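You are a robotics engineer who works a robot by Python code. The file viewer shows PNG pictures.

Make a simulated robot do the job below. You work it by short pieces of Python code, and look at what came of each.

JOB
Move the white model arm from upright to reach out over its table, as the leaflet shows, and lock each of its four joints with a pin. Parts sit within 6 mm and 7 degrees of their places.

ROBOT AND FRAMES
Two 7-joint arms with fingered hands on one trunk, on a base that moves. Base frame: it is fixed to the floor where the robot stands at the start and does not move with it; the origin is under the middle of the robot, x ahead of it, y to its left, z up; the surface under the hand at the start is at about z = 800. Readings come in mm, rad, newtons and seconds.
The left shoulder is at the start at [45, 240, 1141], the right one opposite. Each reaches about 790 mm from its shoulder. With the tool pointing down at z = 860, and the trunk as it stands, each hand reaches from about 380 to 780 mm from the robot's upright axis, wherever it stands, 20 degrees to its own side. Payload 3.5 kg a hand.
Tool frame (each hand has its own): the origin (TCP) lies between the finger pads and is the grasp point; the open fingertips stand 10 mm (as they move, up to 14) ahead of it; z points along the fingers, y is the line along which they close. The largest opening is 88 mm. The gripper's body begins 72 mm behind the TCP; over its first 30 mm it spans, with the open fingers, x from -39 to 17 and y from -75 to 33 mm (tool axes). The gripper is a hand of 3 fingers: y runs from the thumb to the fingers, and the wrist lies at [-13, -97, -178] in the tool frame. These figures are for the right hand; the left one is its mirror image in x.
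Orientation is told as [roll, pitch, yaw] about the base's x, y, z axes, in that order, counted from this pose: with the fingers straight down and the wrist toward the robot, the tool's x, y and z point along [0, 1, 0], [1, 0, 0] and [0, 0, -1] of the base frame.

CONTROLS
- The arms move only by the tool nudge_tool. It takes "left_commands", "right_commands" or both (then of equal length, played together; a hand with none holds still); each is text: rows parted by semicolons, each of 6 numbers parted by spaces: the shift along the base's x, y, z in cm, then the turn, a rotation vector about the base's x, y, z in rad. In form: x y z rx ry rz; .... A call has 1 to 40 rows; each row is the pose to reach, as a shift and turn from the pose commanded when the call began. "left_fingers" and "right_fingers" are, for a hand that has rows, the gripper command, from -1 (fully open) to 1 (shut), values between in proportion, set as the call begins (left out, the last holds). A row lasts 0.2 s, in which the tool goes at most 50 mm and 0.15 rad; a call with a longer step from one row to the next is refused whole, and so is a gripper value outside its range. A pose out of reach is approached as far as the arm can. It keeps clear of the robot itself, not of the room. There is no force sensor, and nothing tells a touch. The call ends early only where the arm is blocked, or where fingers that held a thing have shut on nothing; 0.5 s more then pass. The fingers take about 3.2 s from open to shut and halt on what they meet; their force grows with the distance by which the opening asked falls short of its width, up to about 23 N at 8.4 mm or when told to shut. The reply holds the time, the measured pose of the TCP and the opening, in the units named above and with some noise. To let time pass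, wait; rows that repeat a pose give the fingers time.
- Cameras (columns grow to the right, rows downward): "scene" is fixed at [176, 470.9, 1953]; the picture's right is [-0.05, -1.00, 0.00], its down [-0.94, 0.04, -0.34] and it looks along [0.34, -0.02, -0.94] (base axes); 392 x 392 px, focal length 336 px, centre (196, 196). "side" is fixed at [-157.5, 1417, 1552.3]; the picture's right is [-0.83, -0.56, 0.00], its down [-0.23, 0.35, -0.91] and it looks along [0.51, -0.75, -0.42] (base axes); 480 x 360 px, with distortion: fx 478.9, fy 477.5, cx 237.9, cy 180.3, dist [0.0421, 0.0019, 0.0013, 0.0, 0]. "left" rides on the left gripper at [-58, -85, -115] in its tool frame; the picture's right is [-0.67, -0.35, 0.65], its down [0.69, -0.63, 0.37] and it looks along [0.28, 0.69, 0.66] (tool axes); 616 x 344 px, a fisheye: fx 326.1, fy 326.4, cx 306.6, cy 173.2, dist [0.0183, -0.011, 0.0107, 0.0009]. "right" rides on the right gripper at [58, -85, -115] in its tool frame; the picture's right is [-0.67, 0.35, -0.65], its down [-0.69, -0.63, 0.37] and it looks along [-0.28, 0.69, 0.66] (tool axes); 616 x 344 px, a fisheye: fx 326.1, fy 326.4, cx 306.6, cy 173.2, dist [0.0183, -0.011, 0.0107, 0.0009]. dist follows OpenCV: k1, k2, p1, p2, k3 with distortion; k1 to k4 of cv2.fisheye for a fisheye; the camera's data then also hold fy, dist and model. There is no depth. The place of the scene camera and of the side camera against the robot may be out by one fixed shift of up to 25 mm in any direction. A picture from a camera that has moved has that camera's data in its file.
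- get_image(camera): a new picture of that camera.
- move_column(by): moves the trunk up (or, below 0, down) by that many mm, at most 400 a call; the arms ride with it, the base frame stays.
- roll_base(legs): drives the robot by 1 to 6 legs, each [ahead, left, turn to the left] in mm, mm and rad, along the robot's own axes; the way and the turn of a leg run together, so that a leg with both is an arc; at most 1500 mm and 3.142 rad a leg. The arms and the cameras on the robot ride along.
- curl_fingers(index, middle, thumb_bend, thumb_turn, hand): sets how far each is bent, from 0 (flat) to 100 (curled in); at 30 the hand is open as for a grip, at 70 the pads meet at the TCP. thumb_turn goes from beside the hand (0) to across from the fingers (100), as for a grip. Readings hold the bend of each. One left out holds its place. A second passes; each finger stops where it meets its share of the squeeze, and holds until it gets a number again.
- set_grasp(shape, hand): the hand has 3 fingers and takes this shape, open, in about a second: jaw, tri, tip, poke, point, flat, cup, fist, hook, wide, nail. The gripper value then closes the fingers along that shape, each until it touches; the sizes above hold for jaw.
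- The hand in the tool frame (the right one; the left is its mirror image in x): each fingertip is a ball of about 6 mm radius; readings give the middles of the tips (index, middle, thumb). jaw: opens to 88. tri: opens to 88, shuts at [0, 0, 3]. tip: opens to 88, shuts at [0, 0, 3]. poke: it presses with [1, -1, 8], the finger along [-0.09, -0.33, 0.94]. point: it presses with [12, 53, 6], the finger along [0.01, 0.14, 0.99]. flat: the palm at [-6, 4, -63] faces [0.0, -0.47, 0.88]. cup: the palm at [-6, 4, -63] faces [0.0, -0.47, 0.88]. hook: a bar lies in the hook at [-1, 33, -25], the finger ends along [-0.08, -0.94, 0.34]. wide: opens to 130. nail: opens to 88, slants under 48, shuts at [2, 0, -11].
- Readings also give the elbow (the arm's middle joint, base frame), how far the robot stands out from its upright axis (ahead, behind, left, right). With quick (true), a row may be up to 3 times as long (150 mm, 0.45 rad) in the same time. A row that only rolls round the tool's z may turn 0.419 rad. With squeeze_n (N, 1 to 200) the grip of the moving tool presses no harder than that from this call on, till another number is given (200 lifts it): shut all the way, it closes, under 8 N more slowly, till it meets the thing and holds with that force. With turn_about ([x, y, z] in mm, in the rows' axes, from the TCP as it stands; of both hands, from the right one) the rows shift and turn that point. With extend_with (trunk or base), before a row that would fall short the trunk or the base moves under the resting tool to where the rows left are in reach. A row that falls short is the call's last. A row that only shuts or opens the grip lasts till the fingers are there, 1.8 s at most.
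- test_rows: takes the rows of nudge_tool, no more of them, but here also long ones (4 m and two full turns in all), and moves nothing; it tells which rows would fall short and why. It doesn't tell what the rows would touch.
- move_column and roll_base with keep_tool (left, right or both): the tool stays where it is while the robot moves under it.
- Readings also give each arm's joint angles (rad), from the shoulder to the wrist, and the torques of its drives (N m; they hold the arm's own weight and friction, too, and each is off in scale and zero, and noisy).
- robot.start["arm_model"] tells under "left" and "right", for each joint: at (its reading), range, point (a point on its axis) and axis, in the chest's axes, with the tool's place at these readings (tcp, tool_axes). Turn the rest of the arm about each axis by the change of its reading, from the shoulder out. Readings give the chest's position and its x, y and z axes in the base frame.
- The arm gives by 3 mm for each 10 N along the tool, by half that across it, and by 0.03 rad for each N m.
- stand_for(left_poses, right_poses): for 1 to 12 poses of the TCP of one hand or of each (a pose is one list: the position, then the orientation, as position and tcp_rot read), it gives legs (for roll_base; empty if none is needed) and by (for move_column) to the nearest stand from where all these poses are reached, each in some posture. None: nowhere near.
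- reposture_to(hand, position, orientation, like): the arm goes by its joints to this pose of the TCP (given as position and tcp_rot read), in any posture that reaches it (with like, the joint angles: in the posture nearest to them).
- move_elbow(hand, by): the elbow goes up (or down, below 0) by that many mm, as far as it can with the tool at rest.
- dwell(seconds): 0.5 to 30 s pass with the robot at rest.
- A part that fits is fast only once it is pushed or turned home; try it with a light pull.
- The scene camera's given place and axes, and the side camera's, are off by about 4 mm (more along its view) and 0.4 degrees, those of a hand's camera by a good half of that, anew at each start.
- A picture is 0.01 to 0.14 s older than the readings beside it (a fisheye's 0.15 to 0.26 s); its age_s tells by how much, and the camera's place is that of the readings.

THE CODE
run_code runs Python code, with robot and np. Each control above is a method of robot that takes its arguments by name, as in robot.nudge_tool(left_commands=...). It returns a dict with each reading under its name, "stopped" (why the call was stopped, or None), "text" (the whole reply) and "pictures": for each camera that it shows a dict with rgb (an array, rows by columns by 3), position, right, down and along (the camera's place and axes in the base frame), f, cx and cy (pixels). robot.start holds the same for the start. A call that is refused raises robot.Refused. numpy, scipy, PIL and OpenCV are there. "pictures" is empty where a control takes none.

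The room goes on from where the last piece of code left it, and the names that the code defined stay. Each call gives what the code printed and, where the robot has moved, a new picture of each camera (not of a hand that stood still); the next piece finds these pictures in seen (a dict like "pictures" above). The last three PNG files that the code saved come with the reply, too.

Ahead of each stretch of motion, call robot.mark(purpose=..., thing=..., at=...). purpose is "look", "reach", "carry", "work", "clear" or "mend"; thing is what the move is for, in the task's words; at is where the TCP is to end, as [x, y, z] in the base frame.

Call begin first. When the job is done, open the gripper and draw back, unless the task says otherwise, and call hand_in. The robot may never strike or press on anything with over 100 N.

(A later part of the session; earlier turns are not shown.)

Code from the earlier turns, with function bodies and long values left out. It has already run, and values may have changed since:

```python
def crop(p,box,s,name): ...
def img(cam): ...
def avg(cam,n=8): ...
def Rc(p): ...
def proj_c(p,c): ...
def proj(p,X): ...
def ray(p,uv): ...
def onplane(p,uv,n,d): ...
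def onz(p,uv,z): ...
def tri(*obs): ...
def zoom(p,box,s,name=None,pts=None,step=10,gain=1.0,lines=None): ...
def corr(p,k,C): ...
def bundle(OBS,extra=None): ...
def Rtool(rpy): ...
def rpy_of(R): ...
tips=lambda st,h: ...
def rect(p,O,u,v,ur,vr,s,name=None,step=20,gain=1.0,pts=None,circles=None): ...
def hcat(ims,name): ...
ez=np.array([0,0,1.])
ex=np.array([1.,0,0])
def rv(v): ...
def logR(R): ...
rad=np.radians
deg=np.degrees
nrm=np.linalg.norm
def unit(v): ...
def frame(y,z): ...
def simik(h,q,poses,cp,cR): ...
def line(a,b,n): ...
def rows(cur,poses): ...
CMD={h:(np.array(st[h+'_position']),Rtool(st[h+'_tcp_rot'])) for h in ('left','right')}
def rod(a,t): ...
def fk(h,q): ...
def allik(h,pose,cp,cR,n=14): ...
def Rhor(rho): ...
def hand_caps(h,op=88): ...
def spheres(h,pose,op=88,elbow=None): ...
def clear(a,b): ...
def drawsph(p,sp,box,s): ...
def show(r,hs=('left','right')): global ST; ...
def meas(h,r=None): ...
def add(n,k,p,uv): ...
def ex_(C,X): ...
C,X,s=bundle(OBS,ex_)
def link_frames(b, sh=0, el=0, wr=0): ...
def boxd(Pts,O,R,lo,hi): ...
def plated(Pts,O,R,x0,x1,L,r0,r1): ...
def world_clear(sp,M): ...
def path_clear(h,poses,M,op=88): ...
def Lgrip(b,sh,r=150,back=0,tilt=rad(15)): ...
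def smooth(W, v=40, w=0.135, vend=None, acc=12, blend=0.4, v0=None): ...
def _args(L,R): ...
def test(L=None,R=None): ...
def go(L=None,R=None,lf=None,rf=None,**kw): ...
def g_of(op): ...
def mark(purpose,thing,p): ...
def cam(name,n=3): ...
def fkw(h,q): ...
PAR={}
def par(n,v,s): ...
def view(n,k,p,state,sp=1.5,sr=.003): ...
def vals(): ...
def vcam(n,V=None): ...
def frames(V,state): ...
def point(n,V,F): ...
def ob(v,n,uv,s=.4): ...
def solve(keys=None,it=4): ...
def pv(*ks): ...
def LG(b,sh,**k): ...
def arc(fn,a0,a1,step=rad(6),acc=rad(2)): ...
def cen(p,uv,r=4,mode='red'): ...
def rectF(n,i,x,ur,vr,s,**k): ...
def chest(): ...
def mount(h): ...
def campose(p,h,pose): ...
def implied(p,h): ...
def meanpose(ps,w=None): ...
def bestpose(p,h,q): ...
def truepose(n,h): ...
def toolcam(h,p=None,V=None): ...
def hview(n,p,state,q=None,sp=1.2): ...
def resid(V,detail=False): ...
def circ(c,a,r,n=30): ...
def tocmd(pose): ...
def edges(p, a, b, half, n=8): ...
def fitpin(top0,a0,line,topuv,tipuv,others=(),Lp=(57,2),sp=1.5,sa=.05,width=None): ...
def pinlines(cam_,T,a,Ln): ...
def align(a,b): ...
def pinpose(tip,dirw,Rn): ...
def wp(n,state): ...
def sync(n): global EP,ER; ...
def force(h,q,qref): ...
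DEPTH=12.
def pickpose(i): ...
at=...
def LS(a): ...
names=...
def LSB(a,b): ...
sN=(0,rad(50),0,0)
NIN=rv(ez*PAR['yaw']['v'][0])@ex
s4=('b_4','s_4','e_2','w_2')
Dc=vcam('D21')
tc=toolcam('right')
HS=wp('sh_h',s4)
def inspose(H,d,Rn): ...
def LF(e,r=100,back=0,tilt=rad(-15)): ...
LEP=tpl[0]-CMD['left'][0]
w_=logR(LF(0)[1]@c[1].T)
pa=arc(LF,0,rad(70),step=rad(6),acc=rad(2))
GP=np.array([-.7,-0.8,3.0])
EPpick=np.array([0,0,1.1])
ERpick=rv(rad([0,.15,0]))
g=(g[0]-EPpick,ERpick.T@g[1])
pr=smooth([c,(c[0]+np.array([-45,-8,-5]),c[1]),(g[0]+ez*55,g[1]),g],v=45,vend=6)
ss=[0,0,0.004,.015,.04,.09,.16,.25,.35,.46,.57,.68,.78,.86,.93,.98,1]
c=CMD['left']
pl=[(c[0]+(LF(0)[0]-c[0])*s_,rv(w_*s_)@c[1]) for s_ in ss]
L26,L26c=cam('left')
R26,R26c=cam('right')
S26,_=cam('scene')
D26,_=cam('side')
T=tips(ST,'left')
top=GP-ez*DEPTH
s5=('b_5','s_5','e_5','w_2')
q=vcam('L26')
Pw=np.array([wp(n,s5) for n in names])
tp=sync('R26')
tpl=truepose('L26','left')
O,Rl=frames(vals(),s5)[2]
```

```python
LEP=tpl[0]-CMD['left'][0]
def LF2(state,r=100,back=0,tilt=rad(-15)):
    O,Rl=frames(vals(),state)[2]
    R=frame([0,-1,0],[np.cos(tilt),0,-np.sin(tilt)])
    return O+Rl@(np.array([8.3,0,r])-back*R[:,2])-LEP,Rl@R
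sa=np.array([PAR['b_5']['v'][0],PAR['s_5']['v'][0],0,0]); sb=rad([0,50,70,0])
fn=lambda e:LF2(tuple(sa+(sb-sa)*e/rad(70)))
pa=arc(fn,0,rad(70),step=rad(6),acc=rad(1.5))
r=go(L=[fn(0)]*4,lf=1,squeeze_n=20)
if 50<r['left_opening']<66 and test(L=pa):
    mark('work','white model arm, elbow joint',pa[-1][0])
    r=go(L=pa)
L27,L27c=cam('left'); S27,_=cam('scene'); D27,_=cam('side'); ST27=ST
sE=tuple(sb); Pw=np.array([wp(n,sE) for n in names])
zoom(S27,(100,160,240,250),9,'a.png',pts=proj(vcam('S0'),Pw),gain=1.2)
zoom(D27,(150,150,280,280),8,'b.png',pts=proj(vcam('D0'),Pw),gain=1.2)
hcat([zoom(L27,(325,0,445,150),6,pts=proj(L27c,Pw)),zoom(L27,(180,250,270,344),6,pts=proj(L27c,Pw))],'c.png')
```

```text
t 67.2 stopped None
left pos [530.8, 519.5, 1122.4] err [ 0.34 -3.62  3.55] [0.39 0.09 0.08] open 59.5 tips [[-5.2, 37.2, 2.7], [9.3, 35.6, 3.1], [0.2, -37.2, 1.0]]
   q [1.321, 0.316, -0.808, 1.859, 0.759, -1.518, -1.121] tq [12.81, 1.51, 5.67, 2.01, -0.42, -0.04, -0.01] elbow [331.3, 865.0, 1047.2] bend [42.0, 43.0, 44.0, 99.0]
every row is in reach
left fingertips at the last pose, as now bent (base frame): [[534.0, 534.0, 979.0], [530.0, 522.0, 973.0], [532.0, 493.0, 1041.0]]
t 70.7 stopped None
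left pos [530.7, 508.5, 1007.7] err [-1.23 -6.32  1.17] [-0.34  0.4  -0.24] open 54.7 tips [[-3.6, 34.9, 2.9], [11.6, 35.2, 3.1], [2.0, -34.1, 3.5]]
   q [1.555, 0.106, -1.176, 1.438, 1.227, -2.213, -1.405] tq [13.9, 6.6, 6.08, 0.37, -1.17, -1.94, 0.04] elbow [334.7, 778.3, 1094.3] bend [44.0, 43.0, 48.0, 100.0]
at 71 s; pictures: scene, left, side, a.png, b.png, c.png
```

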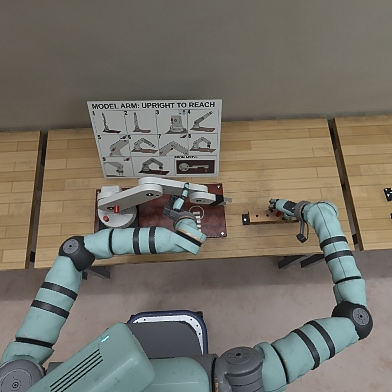

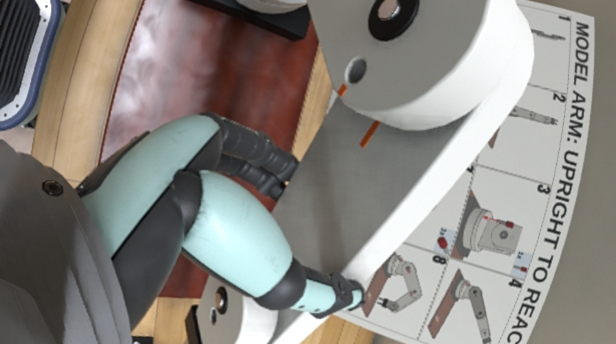

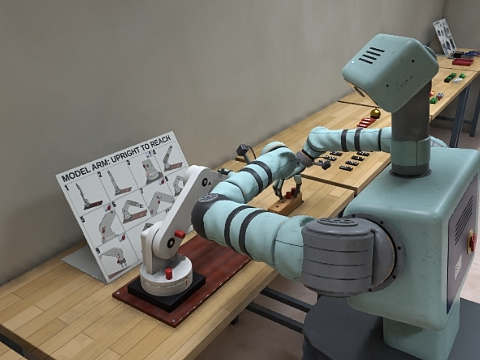

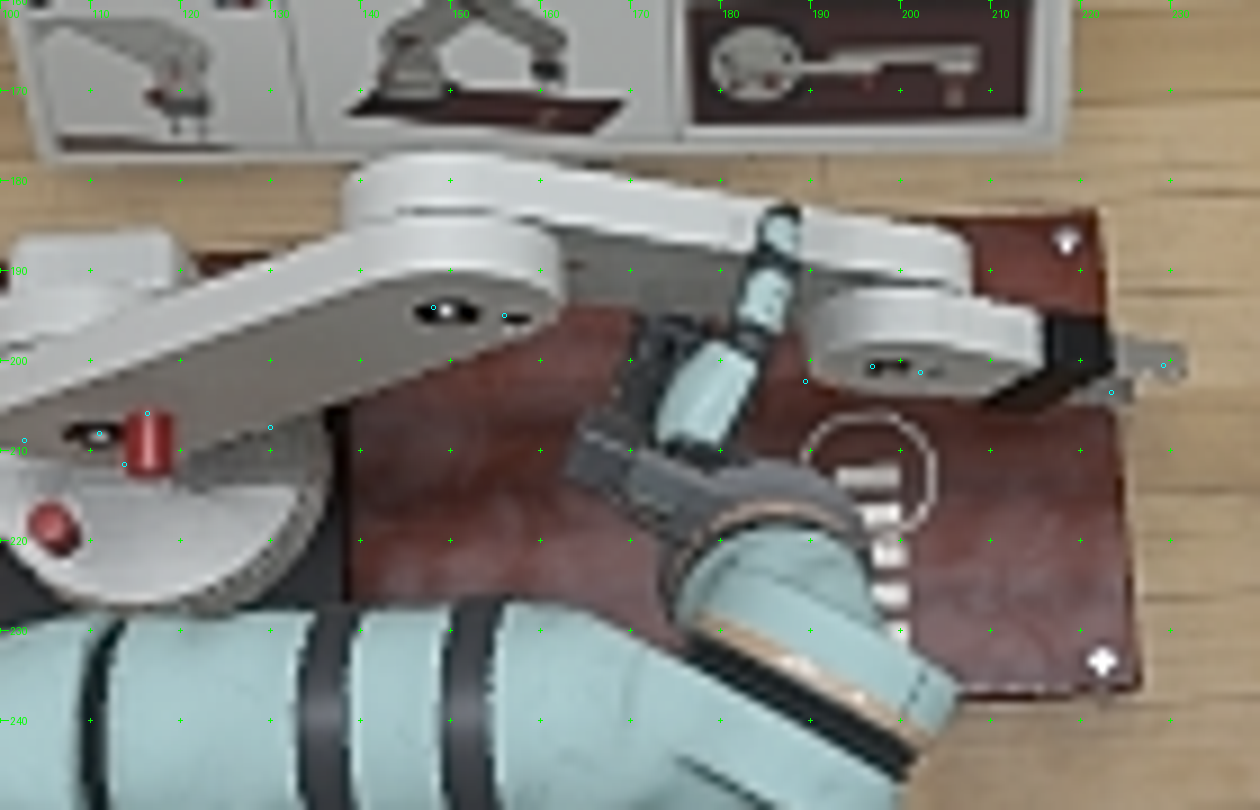

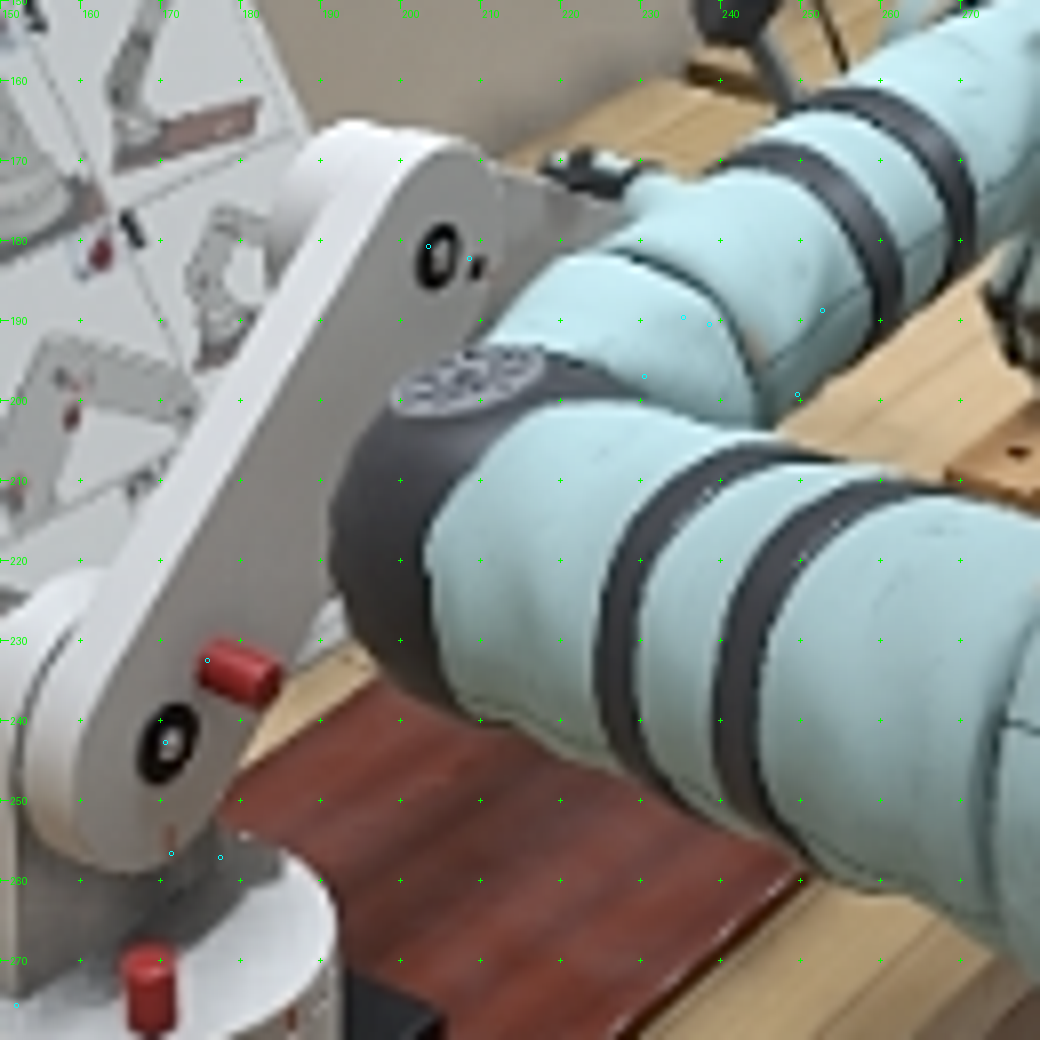

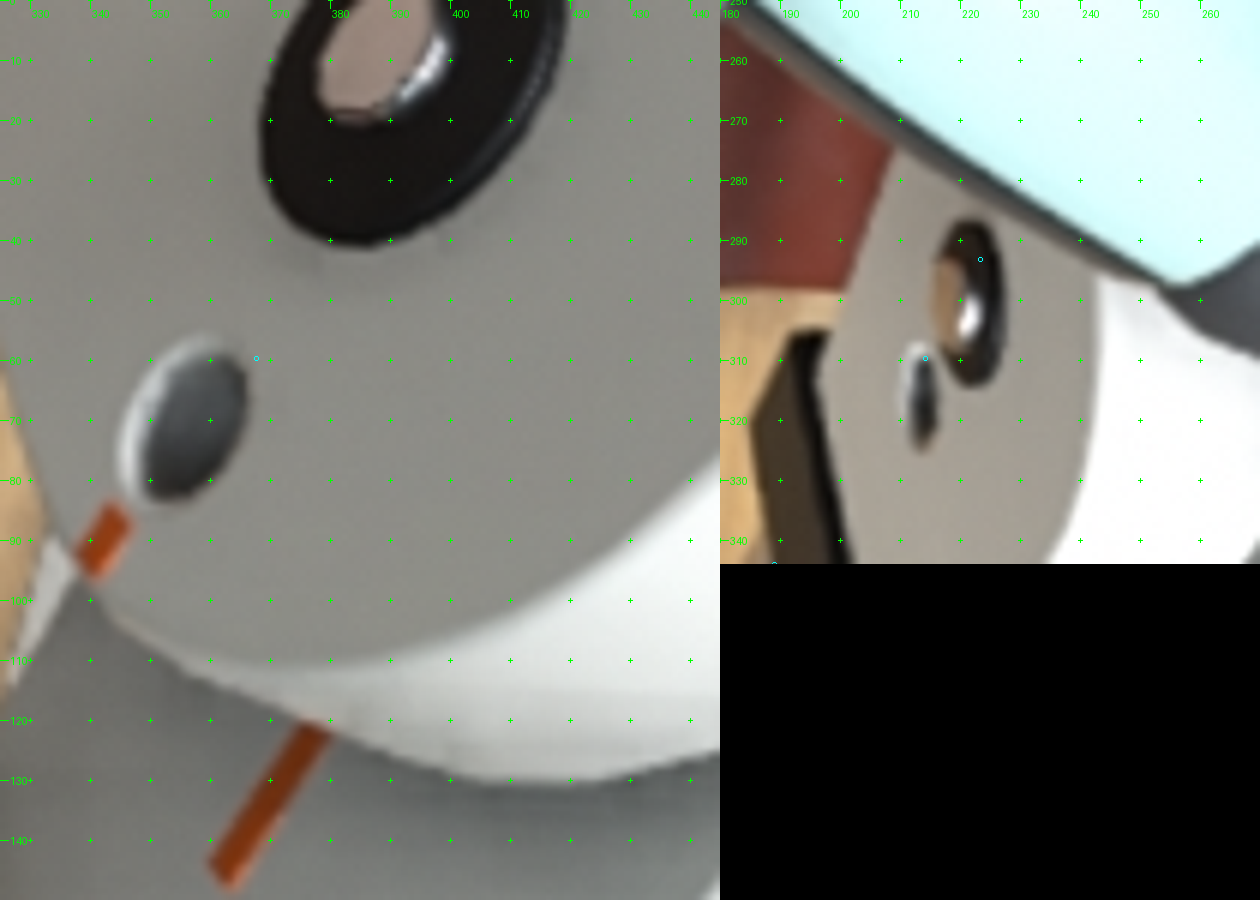

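```python
_point=point
par('elf',[2.,49.7],[1,1])
def point(n,V,F):
    if n=='el_f': return F[2][0]+F[2][1]@np.array([V['elf'][0],0,V['elf'][1]])
    if n=='el_m':
        a=V['ma'][1]; r_=V['rm'][1]; return F[1][0]+F[1][1]@np.array([-V['nf'][0],-r_*np.sin(a),V['LL'][0]+r_*np.cos(a)])
    return _point(n,V,F)
PAR['rm']['m'][1]=PAR['rm']['v'][1]=32
for n,uv,s_ in (('el_h',(357.5,10.8),.8),('el_m',(343.7,11.2),.8),('el_f',(365.8,140.3),.7),('whub',(221,293.8),1),('wr_h',(212,309.3),1)): ob('L26',n,uv,s_)
par('b_6',0,.02); par('s_6',rad(51),.03); par('e_6',rad(68),.06); s6=('b_6','s_6','e_6','w_2')
view('S27','S',S27,s6); view('D27','D',D27,s6); hview('L27',L27,s6)
for n,uv in dict(el=(149.7,194.6),el_h=(157.3,195.4),whub=(198.8,200.7),wr_h=(203.7,201.4)).items(): ob('S27',n,uv,.4)
for n,uv in dict(el=(204.6,181.9),el_h=(209.5,183.3),shub=(171,242.8)).items(): ob('D27',n,uv,.4)
for n,uv,s_ in (('el_h',(355.6,70.3),.7),('el_m',(342.2,90.2),.7),('el_f',(361.7,146.3),.7),('whub',(221.8,300.5),1),('wr_h',(213.2,316),1),('el',(393.7,10.5),2)): ob('L27',n,uv,s_)
solve(); pv('b_5','s_5','e_5','b_6','s_6','e_6','ma','rh','LL','elf','rm')
print([(v,n,np.round(e,1)) for v,n,e in resid(vals(),True) if v[1:] in('27','26') and nrm(e)>.5])
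tpl=truepose('L27','left'); O,Rl=frames(vals(),s6)[2]; print((tpl[0]+np.array(ST['left_fingertips'])@tpl[1].T-O)@Rl,tpl[0]-CMD['left'][0],(tpl[0]-O)@Rl)
print(wp('whub',s6)-wp('whub',sE),wp('el',s6)-wp('el',sE))
```

```text
rms 0.5027744199984064
b_5 [-0.38] +- [0.13]
s_5 [50.52] +- [0.23]
e_5 [0.05] +- [0.36]
b_6 [0.09] +- [0.18]
s_6 [51.99] +- [0.24]
e_6 [66.94] +- [0.33]
ma [49.86 70.41 59.87] +- [0.35 0.64 1.07]
rh [26.74 24.05 18.76] +- [0.22 0.36 0.48]
LL [169.92 160.43 111.1 ] +- [0.43 0.49 0.48]
elf [ 1.07 50.01] +- [0.46 0.38]
rm [38.   32.71 27.  ] +- [3.   0.42 3.  ]
[('D26', 'tf', array([-0.4,  0.2])), ('L26', 'el_h', array([-0.5, -0.5])), ('L27', 'el', array([-0.9,  0.7]))]
[[ 12.24 -33.67  95.29]
 [  8.37 -34.16 109.98]
 [ 11.47  35.25 101.76]] [-0.39 -6.07  1.85] [ 8.56  1.2  98.45]
[ 0.43 -5.22 -1.98] [ 0.22 -3.75 -4.59]
at 71 s; pictures: none, as the robot has not moved
```

```python
def retarget(h,tp_,sfrom,sto,i):
    O,Rl=frames(vals(),sfrom)[i]; O2,R2_=frames(vals(),sto)[i]; dR=R2_@Rl.T
    return CMD[h][0]+O2+dR@(tp_[0]-O)-tp_[0],dR@CMD[h][1]
t_=retarget('left',tpl,s6,sE,2); t_=(t_[0]+np.array([0,.87,.5])*1.0,t_[1]); print(t_[0]-CMD['left'][0])
r=go(L=line(CMD['left'],t_,3))
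L28,L28c=cam('left'); S28,_=cam('scene'); D28,_=cam('side'); ST28=ST
Pw=np.array([wp(n,sE) for n in names])
zoom(S28,(100,160,240,250),9,'a.png',pts=proj(vcam('S0'),Pw),gain=1.2)
zoom(D28,(150,160,230,280),8,'b.png',pts=proj(vcam('D0'),Pw),gain=1.2)
hcat([zoom(L28,(325,0,445,160),6),zoom(L28,(180,250,270,344),6)],'c.png')
```

```text
[-0.35  5.46  3.48]
t 71.7 stopped None
left pos [530.8, 514.3, 1010.5] err [-0.78 -5.97  0.49] [ 0.02  0.56 -0.1 ] open 54.7 tips [[-3.6, 34.9, 2.9], [11.6, 35.2, 3.1], [2.1, -33.6, 1.7]]
   q [1.548, 0.115, -1.159, 1.459, 1.248, -2.264, -1.403] tq [14.08, 7.4, 6.18, 0.07, -1.53, -2.18, 0.12] elbow [334.2, 785.6, 1088.8] bend [44.0, 43.0, 48.0, 100.0]
at 72 s; pictures: scene, left, side, a.png, b.png, c.png
```

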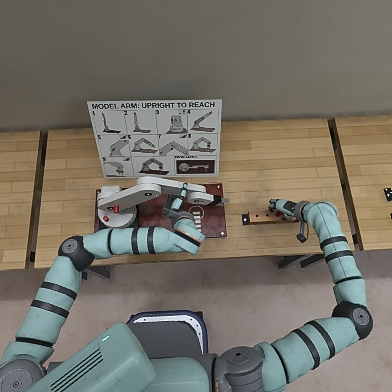

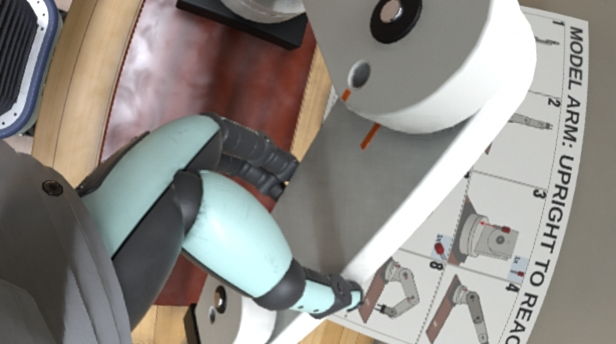

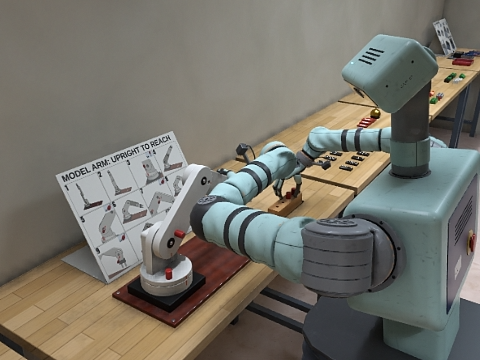

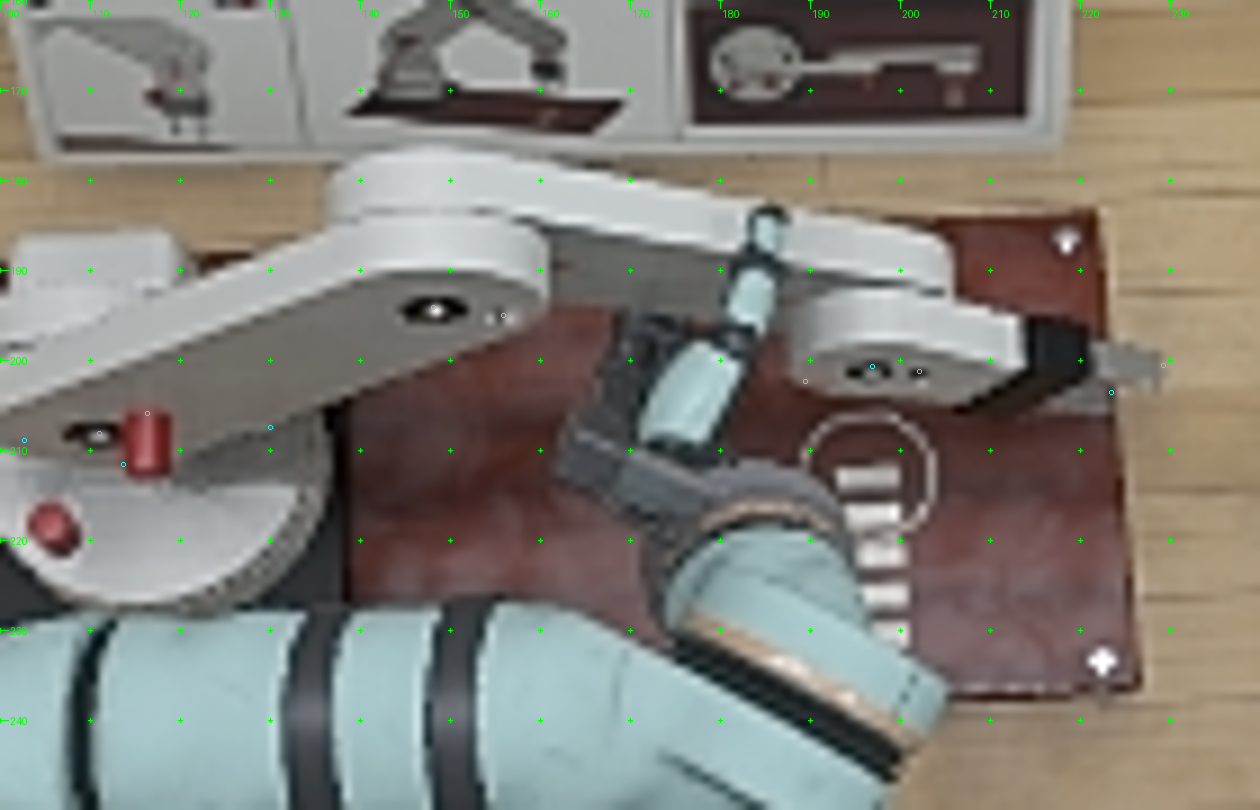

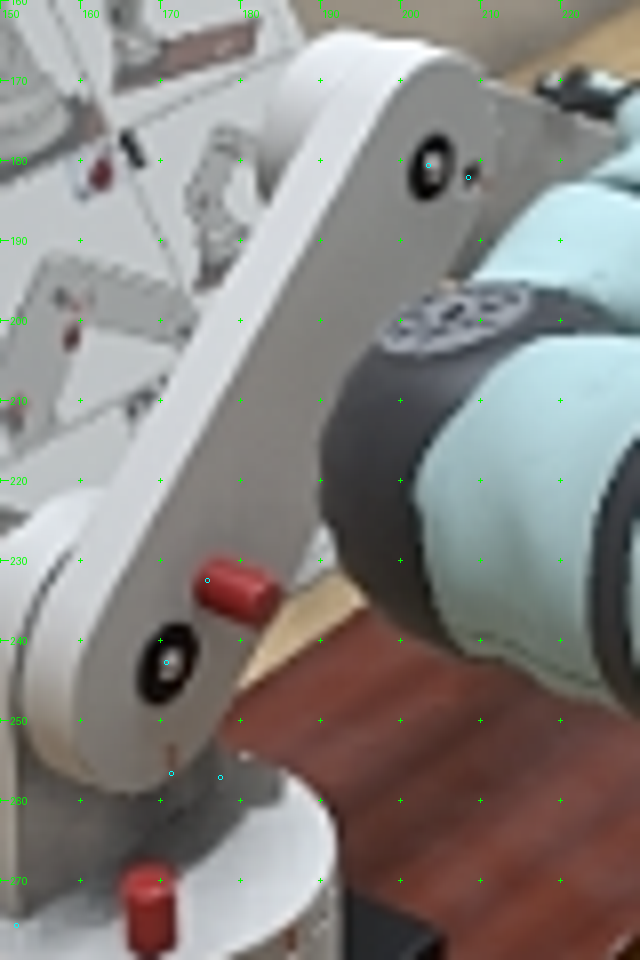

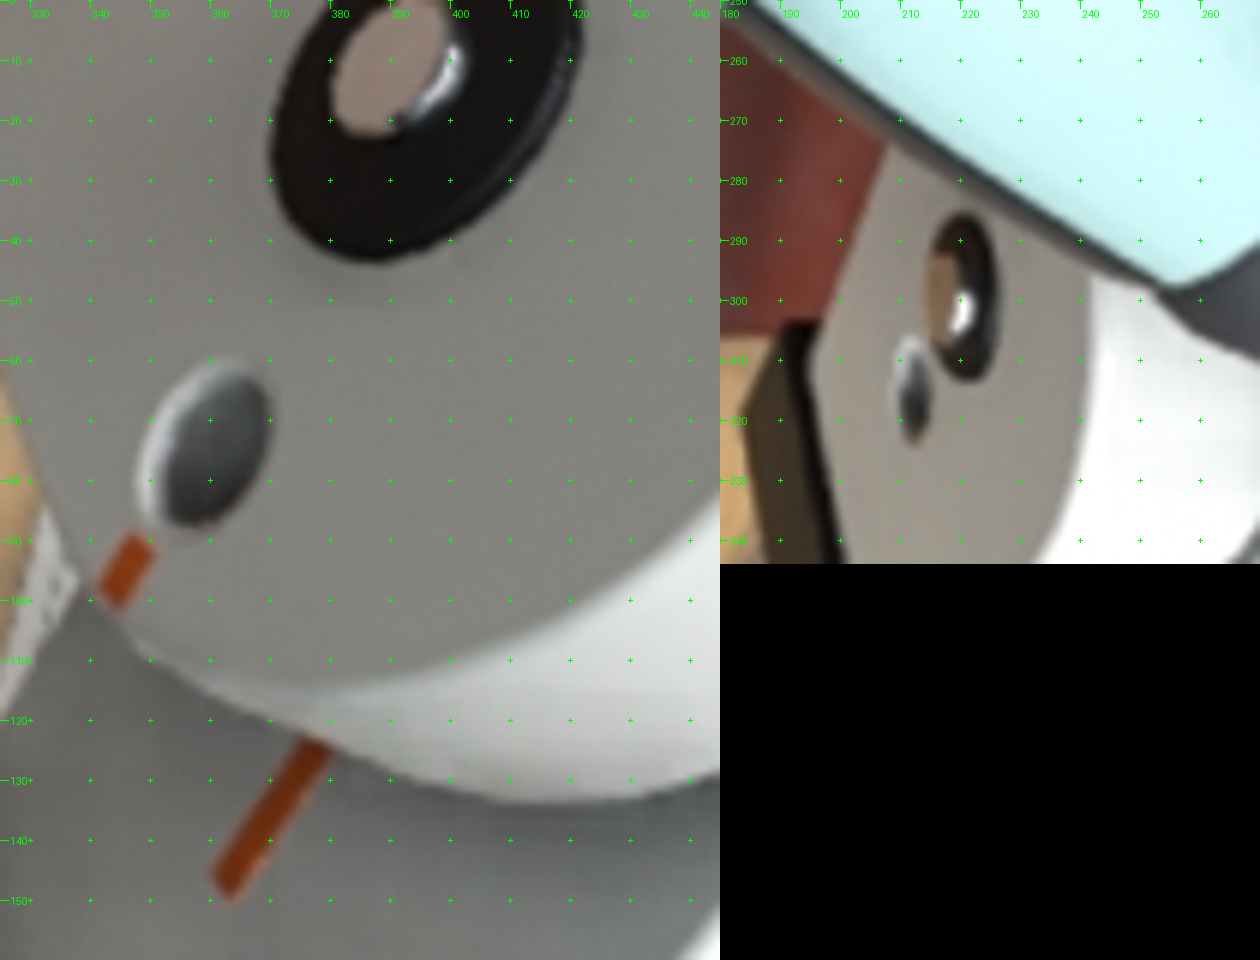

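```python
par('b_7',0,.02); par('s_7',rad(50),.03); par('e_7',rad(70),.06); s7=('b_7','s_7','e_7','w_2')
view('S28','S',S28,s7); view('D28','D',D28,s7); hview('L28',L28,s7)
for n,uv in dict(el=(148.3,194.4),whub=(196.7,201.2),wr_h=(201.9,201.5)).items(): ob('S28',n,uv,.4)
for n,uv in dict(el=(203.8,180.7),el_h=(208.8,182),shub=(171,242.8)).items(): ob('D28',n,uv,.4)
for n,uv,s_ in (('el_h',(359,74.2),.7),('el_m',(346,95.4),.7),('el_f',(362,148),.7),('whub',(220.8,299.5),1),('wr_h',(212,315),1),('el',(395.8,13),2)): ob('L28',n,uv,s_)
solve(); pv('b_7','s_7','e_7','ma')
def park(p,phi,yaw=0): return (np.array(p,float),rv(ez*rad(yaw))@rv(ex*rad(phi))@frame([0,-1,0],[1,0,0]))
sF=rad([0,50,70,60]); HE=wp('el_h',s7); HW=wp('wr_h',tuple(sF)); print(HE,HW)
for args in (((400,790,1020),80,0),((400,790,1020),70,-30),((400,790,1020),90,-45),((400,790,1020),60,-50),((380,790,1020),30,-30)):
    pk=park(*args); q=corr(campose(L28,'left',pk),'L',C)
    o=simik('left',ST['left_joint angles'],line(CMD['left'],pk,8),*chest())[-1]
    sp=spheres('left',pk,88,o[2]); dm=[]
    for H in (HE,HW):
        u=unit(H-Dc['position']); w=sp[:,:3]-Dc['position']; dm.append(round((nrm(w-np.outer(w@u,u),axis=1)-sp[:,3]).min()))
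    print(args,q['position'],proj(q,np.array([HE,HW])).round().tolist(),o[0],o[2],dm)
```

```text
rms 0.49417759820626134
b_7 [-0.1] +- [0.18]
s_7 [50.02] +- [0.25]
e_7 [70.85] +- [0.32]
ma [49.85 70.31 59.86] +- [0.35 0.58 1.07]
[ 502.04  578.21 1047.41] [502.81 460.06 960.65]
((400, 790, 1020), 80, 0) [ 283.29  863.5  1095.61] [[235.0, 373.0], [177.0, 325.0]] [ 1.29  1.22 -1.21  2.51  1.12 -1.95 -0.62] [ 250.12 1084.79 1141.4 ] [55, 17]
((400, 790, 1020), 70, -30) [ 341.68  922.41 1081.7 ] [[339.0, 333.0], [300.0, 287.0]] [ 0.66  1.59 -0.61  2.51  1.05 -0.72 -1.76] [ 125.27 1151.49 1151.65] [58, 45]
((400, 790, 1020), 90, -45) [ 359.37  914.42 1107.23] [[409.0, 343.0], [360.0, 318.0]] [ 0.83  1.67 -0.82  2.51  1.08 -0.62 -2.24] [ 124.48 1149.36 1180.98] [58, 52]
((400, 790, 1020), 60, -50) [ 397.7   940.42 1065.92] [[407.0, 311.0], [384.0, 259.0]] [ 0.37  1.39 -0.23  2.3   2.12 -0.85 -2.84] [ 109.88 1150.87 1086.91] [90, 103]
((380, 790, 1020), 30, -30) [ 331.51  939.43 1012.3 ] [[352.0, 260.0], [348.0, 191.0]] [ 0.11  1.34 -0.1   2.45  1.89 -0.5  -2.36] [  66.62 1153.69 1064.58] [105, 97]
at 72 s; pictures: none, as the robot has not moved
```

```python
c=CMD['left']; un=np.array([0,-.87,-.5]); pk=park((385,790,1020),35,-35)
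c1=(c[0]+un*4-ex*3,c[1])
pl=[(c[0]+un*2.5,c[1]),(c[0]+un*4-ex*.5,c[1]),c1]+smooth([c1,(c1[0]+np.array([-95,20,10]),c[1]),pk],v=42,v0=6,blend=.3)
print(len(pl),path_clear('left',[(p+LEP,R) for p,R in pl[3:]],tuple(sb),80),min(clear(spheres('left',p,88),np.array([[*(HS-NIN*16),10,0]]))[0] for p in pl))
if test(L=pl):
    mark('clear','white model arm, forearm link',pk[0])
    r=go(L=pl,lf=-1)
    L29,L29c=cam('left'); S29,_=cam('scene'); D29,_=cam('side'); R29,_=cam('right'); ST29=ST
    Pw=np.array([wp(n,sE) for n in names])
    zoom(S29,(100,160,240,250),9,'a.png',pts=proj(vcam('S0'),Pw),gain=1.2)
    zoom(D29,(150,150,280,280),8,'b.png',pts=proj(vcam('D0'),Pw),gain=1.2)
    zoom(R29,(240,150,340,280),7,'c.png',lines=[proj(tc,circ(top+at*d,at,8)) for d in (0.5,21.5)],gain=1.4)
```

```text
21 {'upper': (45, 1, 0), 'fore': (6, 0, 0), 'hand': (35, 2, 0)} 78
left hand would fall short: row 16 (row 16: joint 4 at its end (1 is at the shoulder); short by 5.0 mm and 0.035 rad; another posture of the arm reaches the last pose; with extend_with the robot looks for a place from which the rows are in reach)
left fingertips at the last pose, as now bent (base frame): [[370.0, 764.0, 999.0], [365.0, 757.0, 1011.0], [400.0, 808.0, 1044.0]]
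at 72 s; pictures: scene, side
```

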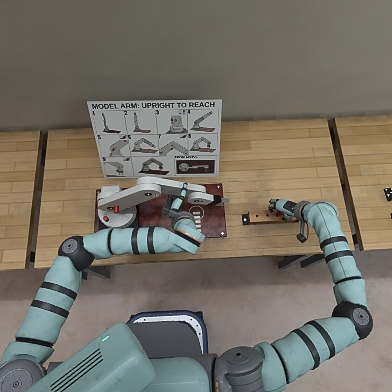

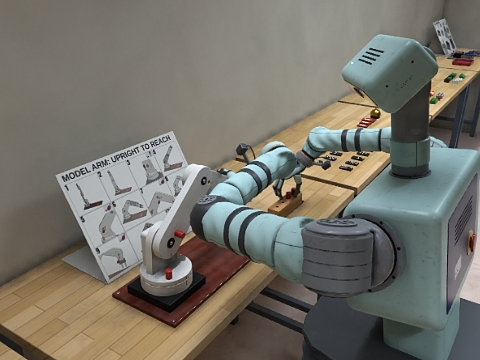

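```python
pk=park((410,790,1020),35,-35)
pl=[(c[0]+un*2.5,c[1]),(c[0]+un*4-ex*.5,c[1]),c1]+smooth([c1,(c1[0]+np.array([-90,20,10]),c[1]),pk],v=42,v0=6,blend=.3)
print(len(pl),path_clear('left',[(p+LEP,R) for p,R in pl[3:]],tuple(sb),80),min(clear(spheres('left',p,88),np.array([[*(HS-NIN*16),10,0]]))[0] for p in pl))
if test(L=pl):
    mark('clear','white model arm, forearm link',pk[0])
    r=go(L=pl,lf=-1)
    L29,L29c=cam('left'); S29,_=cam('scene'); D29,_=cam('side'); R29,_=cam('right'); ST29=ST
    Pw=np.array([wp(n,sE) for n in names])
    zoom(S29,(100,160,240,250),9,'a.png',pts=proj(vcam('S0'),Pw),gain=1.2)
    zoom(D29,(150,150,280,280),8,'b.png',pts=proj(vcam('D0'),Pw),gain=1.2)
    zoom(R29,(240,150,340,280),7,'c.png',lines=[proj(tc,circ(top+at*d,at,8)) for d in (0.5,21.5)],gain=1.4)
```

```text
21 {'upper': (45, 1, 0), 'fore': (6, 0, 0), 'hand': (35, 2, 0)} 62
every row is in reach
left fingertips at the last pose, as now bent (base frame): [[395.0, 764.0, 999.0], [390.0, 757.0, 1011.0], [425.0, 808.0, 1044.0]]
t 76.9 stopped None
left pos [407.7, 785.5, 1021.9] err [-2.3 -4.5  1.9] [ 0.03 -0.37 -0.11] open 81.7 tips [[-4.8, 49.4, 1.9], [9.3, 50.3, 3.1], [-0.5, -50.9, 1.5]]
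   q [0.265, 1.051, -0.058, 2.332, 1.925, -0.951, -2.286] tq [5.49, 7.04, 4.72, 1.81, 0.14, 0.41, 0.0] elbow [97.3, 1126.8, 989.8] bend [31.0, 30.0, 33.0, 97.0]
at 79 s; pictures: scene, left, side, a.png, b.png, c.png
```

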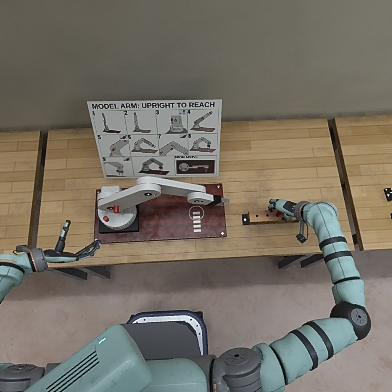

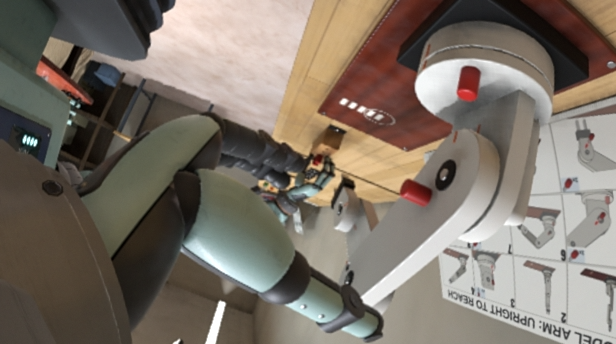

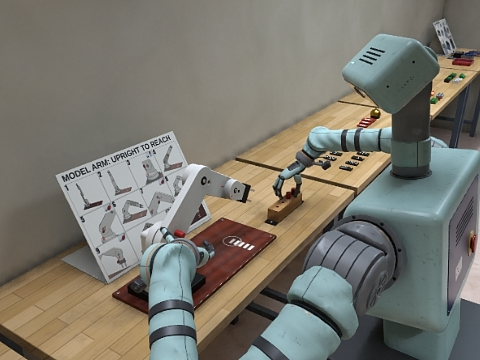

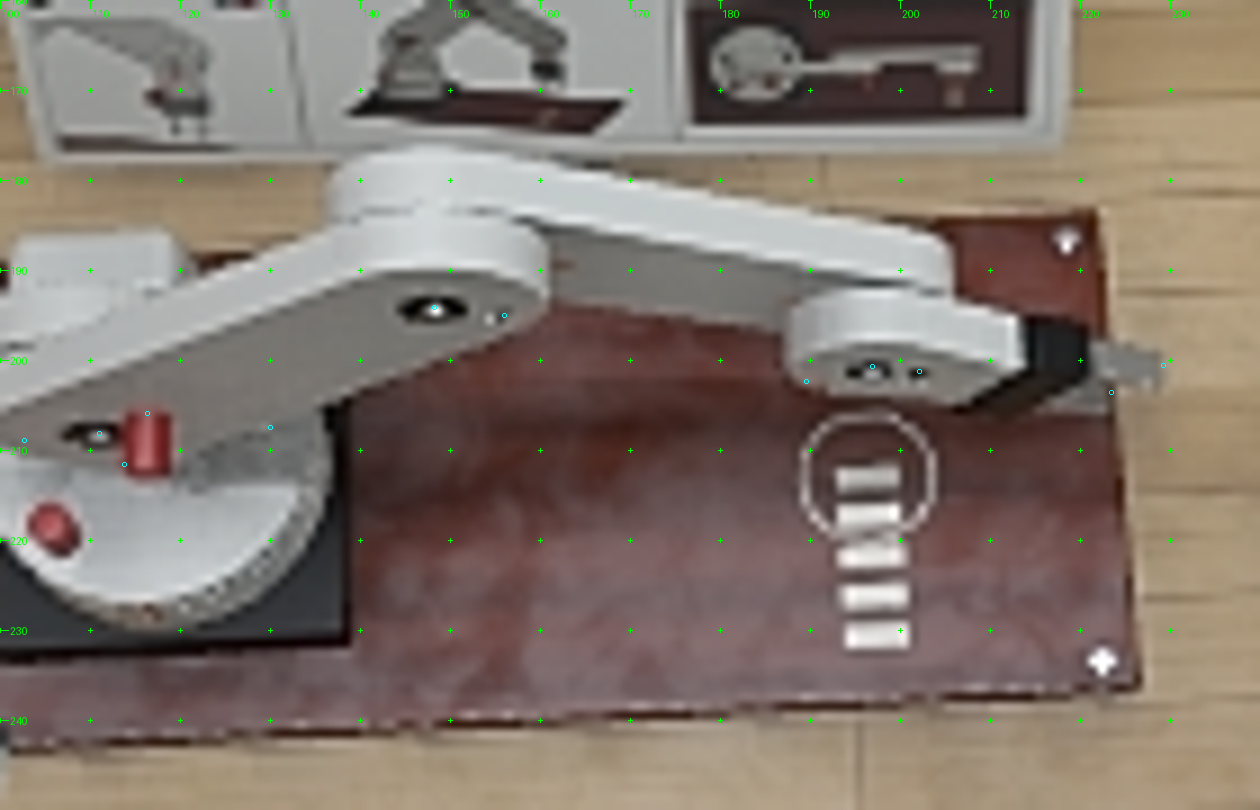

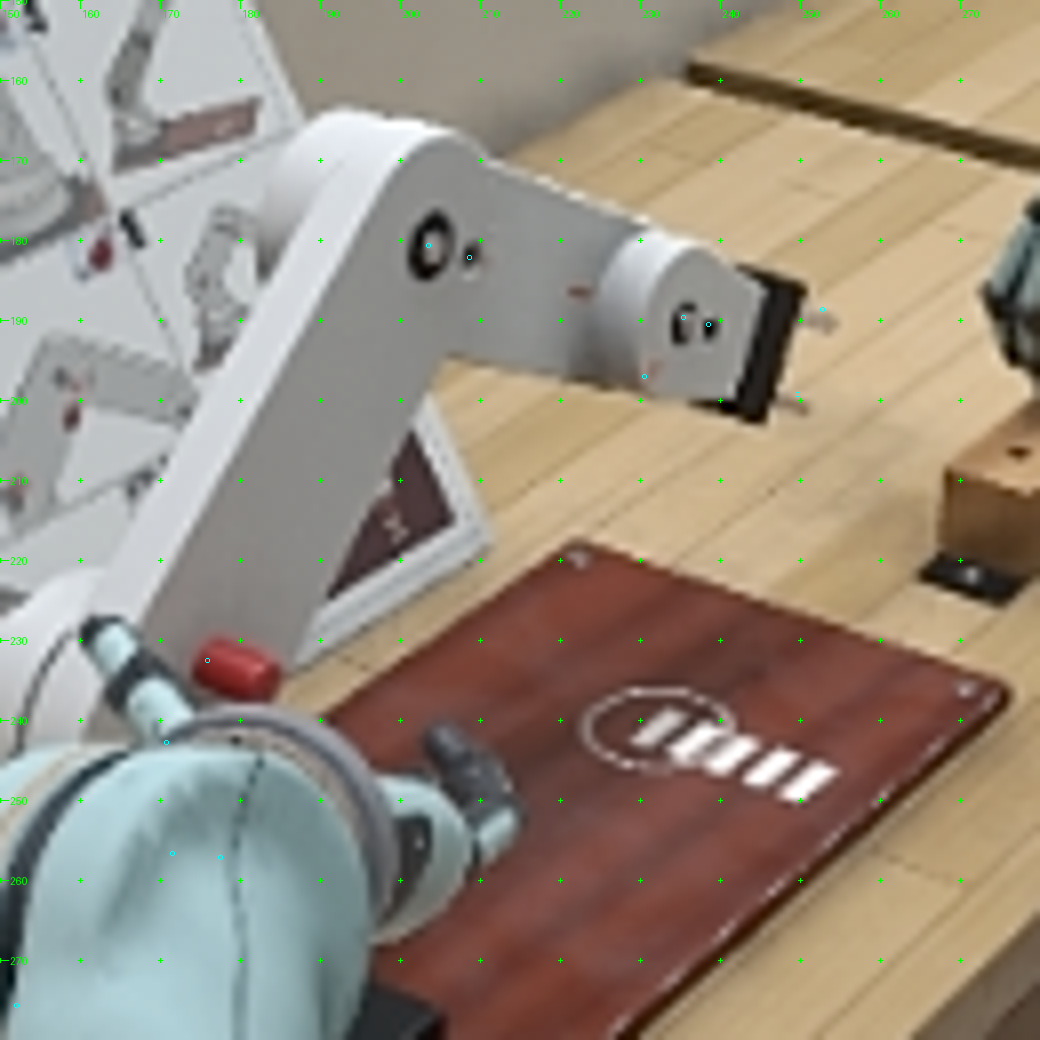

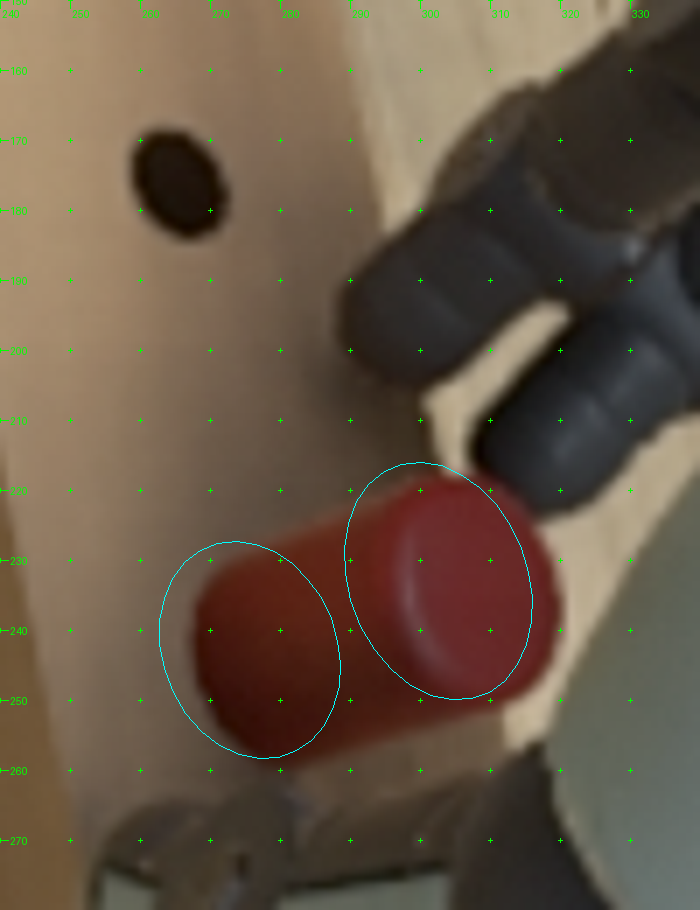

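```python
hview('R29',R29,s7)
for n,uv in dict(p3=(307.4,234.2),rk1=cen(R29,(253.6,116.5),10,'dark'),FR=cen(R29,(320,48.5),4,'bright')).items(): ob('R29',n,uv,.6)
solve(['vR29']); tp=sync('R29'); print(pickpose(3)[0]-tp[0])
G3=tocmd(pickpose(3))
mark('reach','third pin',G3[0])
r=go(R=[G3]*3,rf=1,squeeze_n=11)
R30,_=cam('right'); T=np.array(ST['right_fingertips']); tc=toolcam('right')
zoom(R30,(220,160,380,320),6,'a.png',lines=[proj(tc,circ(top+at*d,at,8)) for d in (0.5,21.5)],pts=proj(tc,T),gain=1.5)
PT,PA,PL=np.array([-2.,-.6,-9.3]),unit([-.005,-.02,1]),57.5
EP=np.array([0,.6,.4]); ER=np.eye(3)
pre=tocmd(pinpose(HE-NIN*10,NIN,Rhor(0)))
pr=smooth([G3,(G3[0]+ez*78,G3[1]),(pre[0]+np.array([-35,-50,-20]),pre[1]),pre],v=45,vend=5,v0=4,blend=.33)
tipsph=np.array([[*(p+R@(PT+PA*PL)),5,30] for p,R in pr[5:]])
print(len(pr),pre[0],path_clear('right',pr[4:]+[(pre[0]+ex*47,pre[1])],sE,12),world_clear(tipsph,sE),min(clear(spheres('right',p,12),spheres('left',CMD['left'],88,np.array(ST['left_elbow']))) for p in pr))
test(R=pr+[(pre[0]+ex*47,pre[1])])
print([o[0] for o in simik('right',ST['right_joint angles'],pr,*chest())[::4]])
```

```text
rms 0.4913014872174438
sync [-0.32  1.36 -0.84] [-0.02 -0.04  0.11]
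[ 0.31 -1.23  1.84]
t 80.3 stopped None
right pos [484.2, 180.5, 855.2] err [ 0.3  -0.36  0.03] [-0.1  -0.12  0.26] open 10.0 tips [[5.1, 12.7, 4.1], [-10.1, 11.5, 3.4], [-0.7, -13.5, 2.4]]
   q [0.611, 1.381, -0.599, 1.379, 2.255, -1.084, -0.623] tq [8.49, 13.24, 5.03, 0.98, 0.36, 0.27, 0.05] elbow [137.9, 108.3, 1089.9] bend [63.0, 64.0, 66.0, 100.0]
25 [ 443.81  578.12 1044.96] {'upper': (1, 2, 21), 'fore': (22, 2, 21), 'hand': (42, 2, 7)} {'upper': (6, 30), 'fore': (27, 30), 'hand': (16, 30), 'post': (118, 30), 'turn': (188, 30), 'table': (68, 30), 'rack': (42, 30)} (131, 1, 2)
right hand would fall short: row 16, 17, 18, 19, 20, 21, 22 (row 16: joint 4 at its end (1 is at the shoulder); short by 4.0 mm and 0.017 rad; another posture of the arm reaches the last pose; with extend_with the robot looks for a place from which the rows are in reach)
right fingertips at the last pose, as now bent (base frame): [[494.0, 589.0, 1040.0], [494.0, 588.0, 1054.0], [494.0, 567.0, 1044.0]]
[array([ 0.61,  1.36, -0.56,  1.37,  2.22, -1.13, -0.58]), array([ 0.59,  1.37, -0.39,  1.42,  2.21, -1.3 , -0.43]), array([ 0.35,  1.43, -0.15,  1.86,  1.89, -1.01, -0.39]), array([ 0.23,  1.33, -0.1 ,  2.31,  1.15, -0.81, -0.18]), array([ 0.3 ,  0.99, -0.32,  2.51,  0.55, -0.9 , -0.31]), array([ 0.42,  0.74, -0.57,  2.51,  0.24, -0.87, -0.58]), array([ 0.58,  0.62, -0.62,  2.42,  0.27, -0.98, -0.58])]
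at 81 s; pictures: scene, right, side, a.png
```

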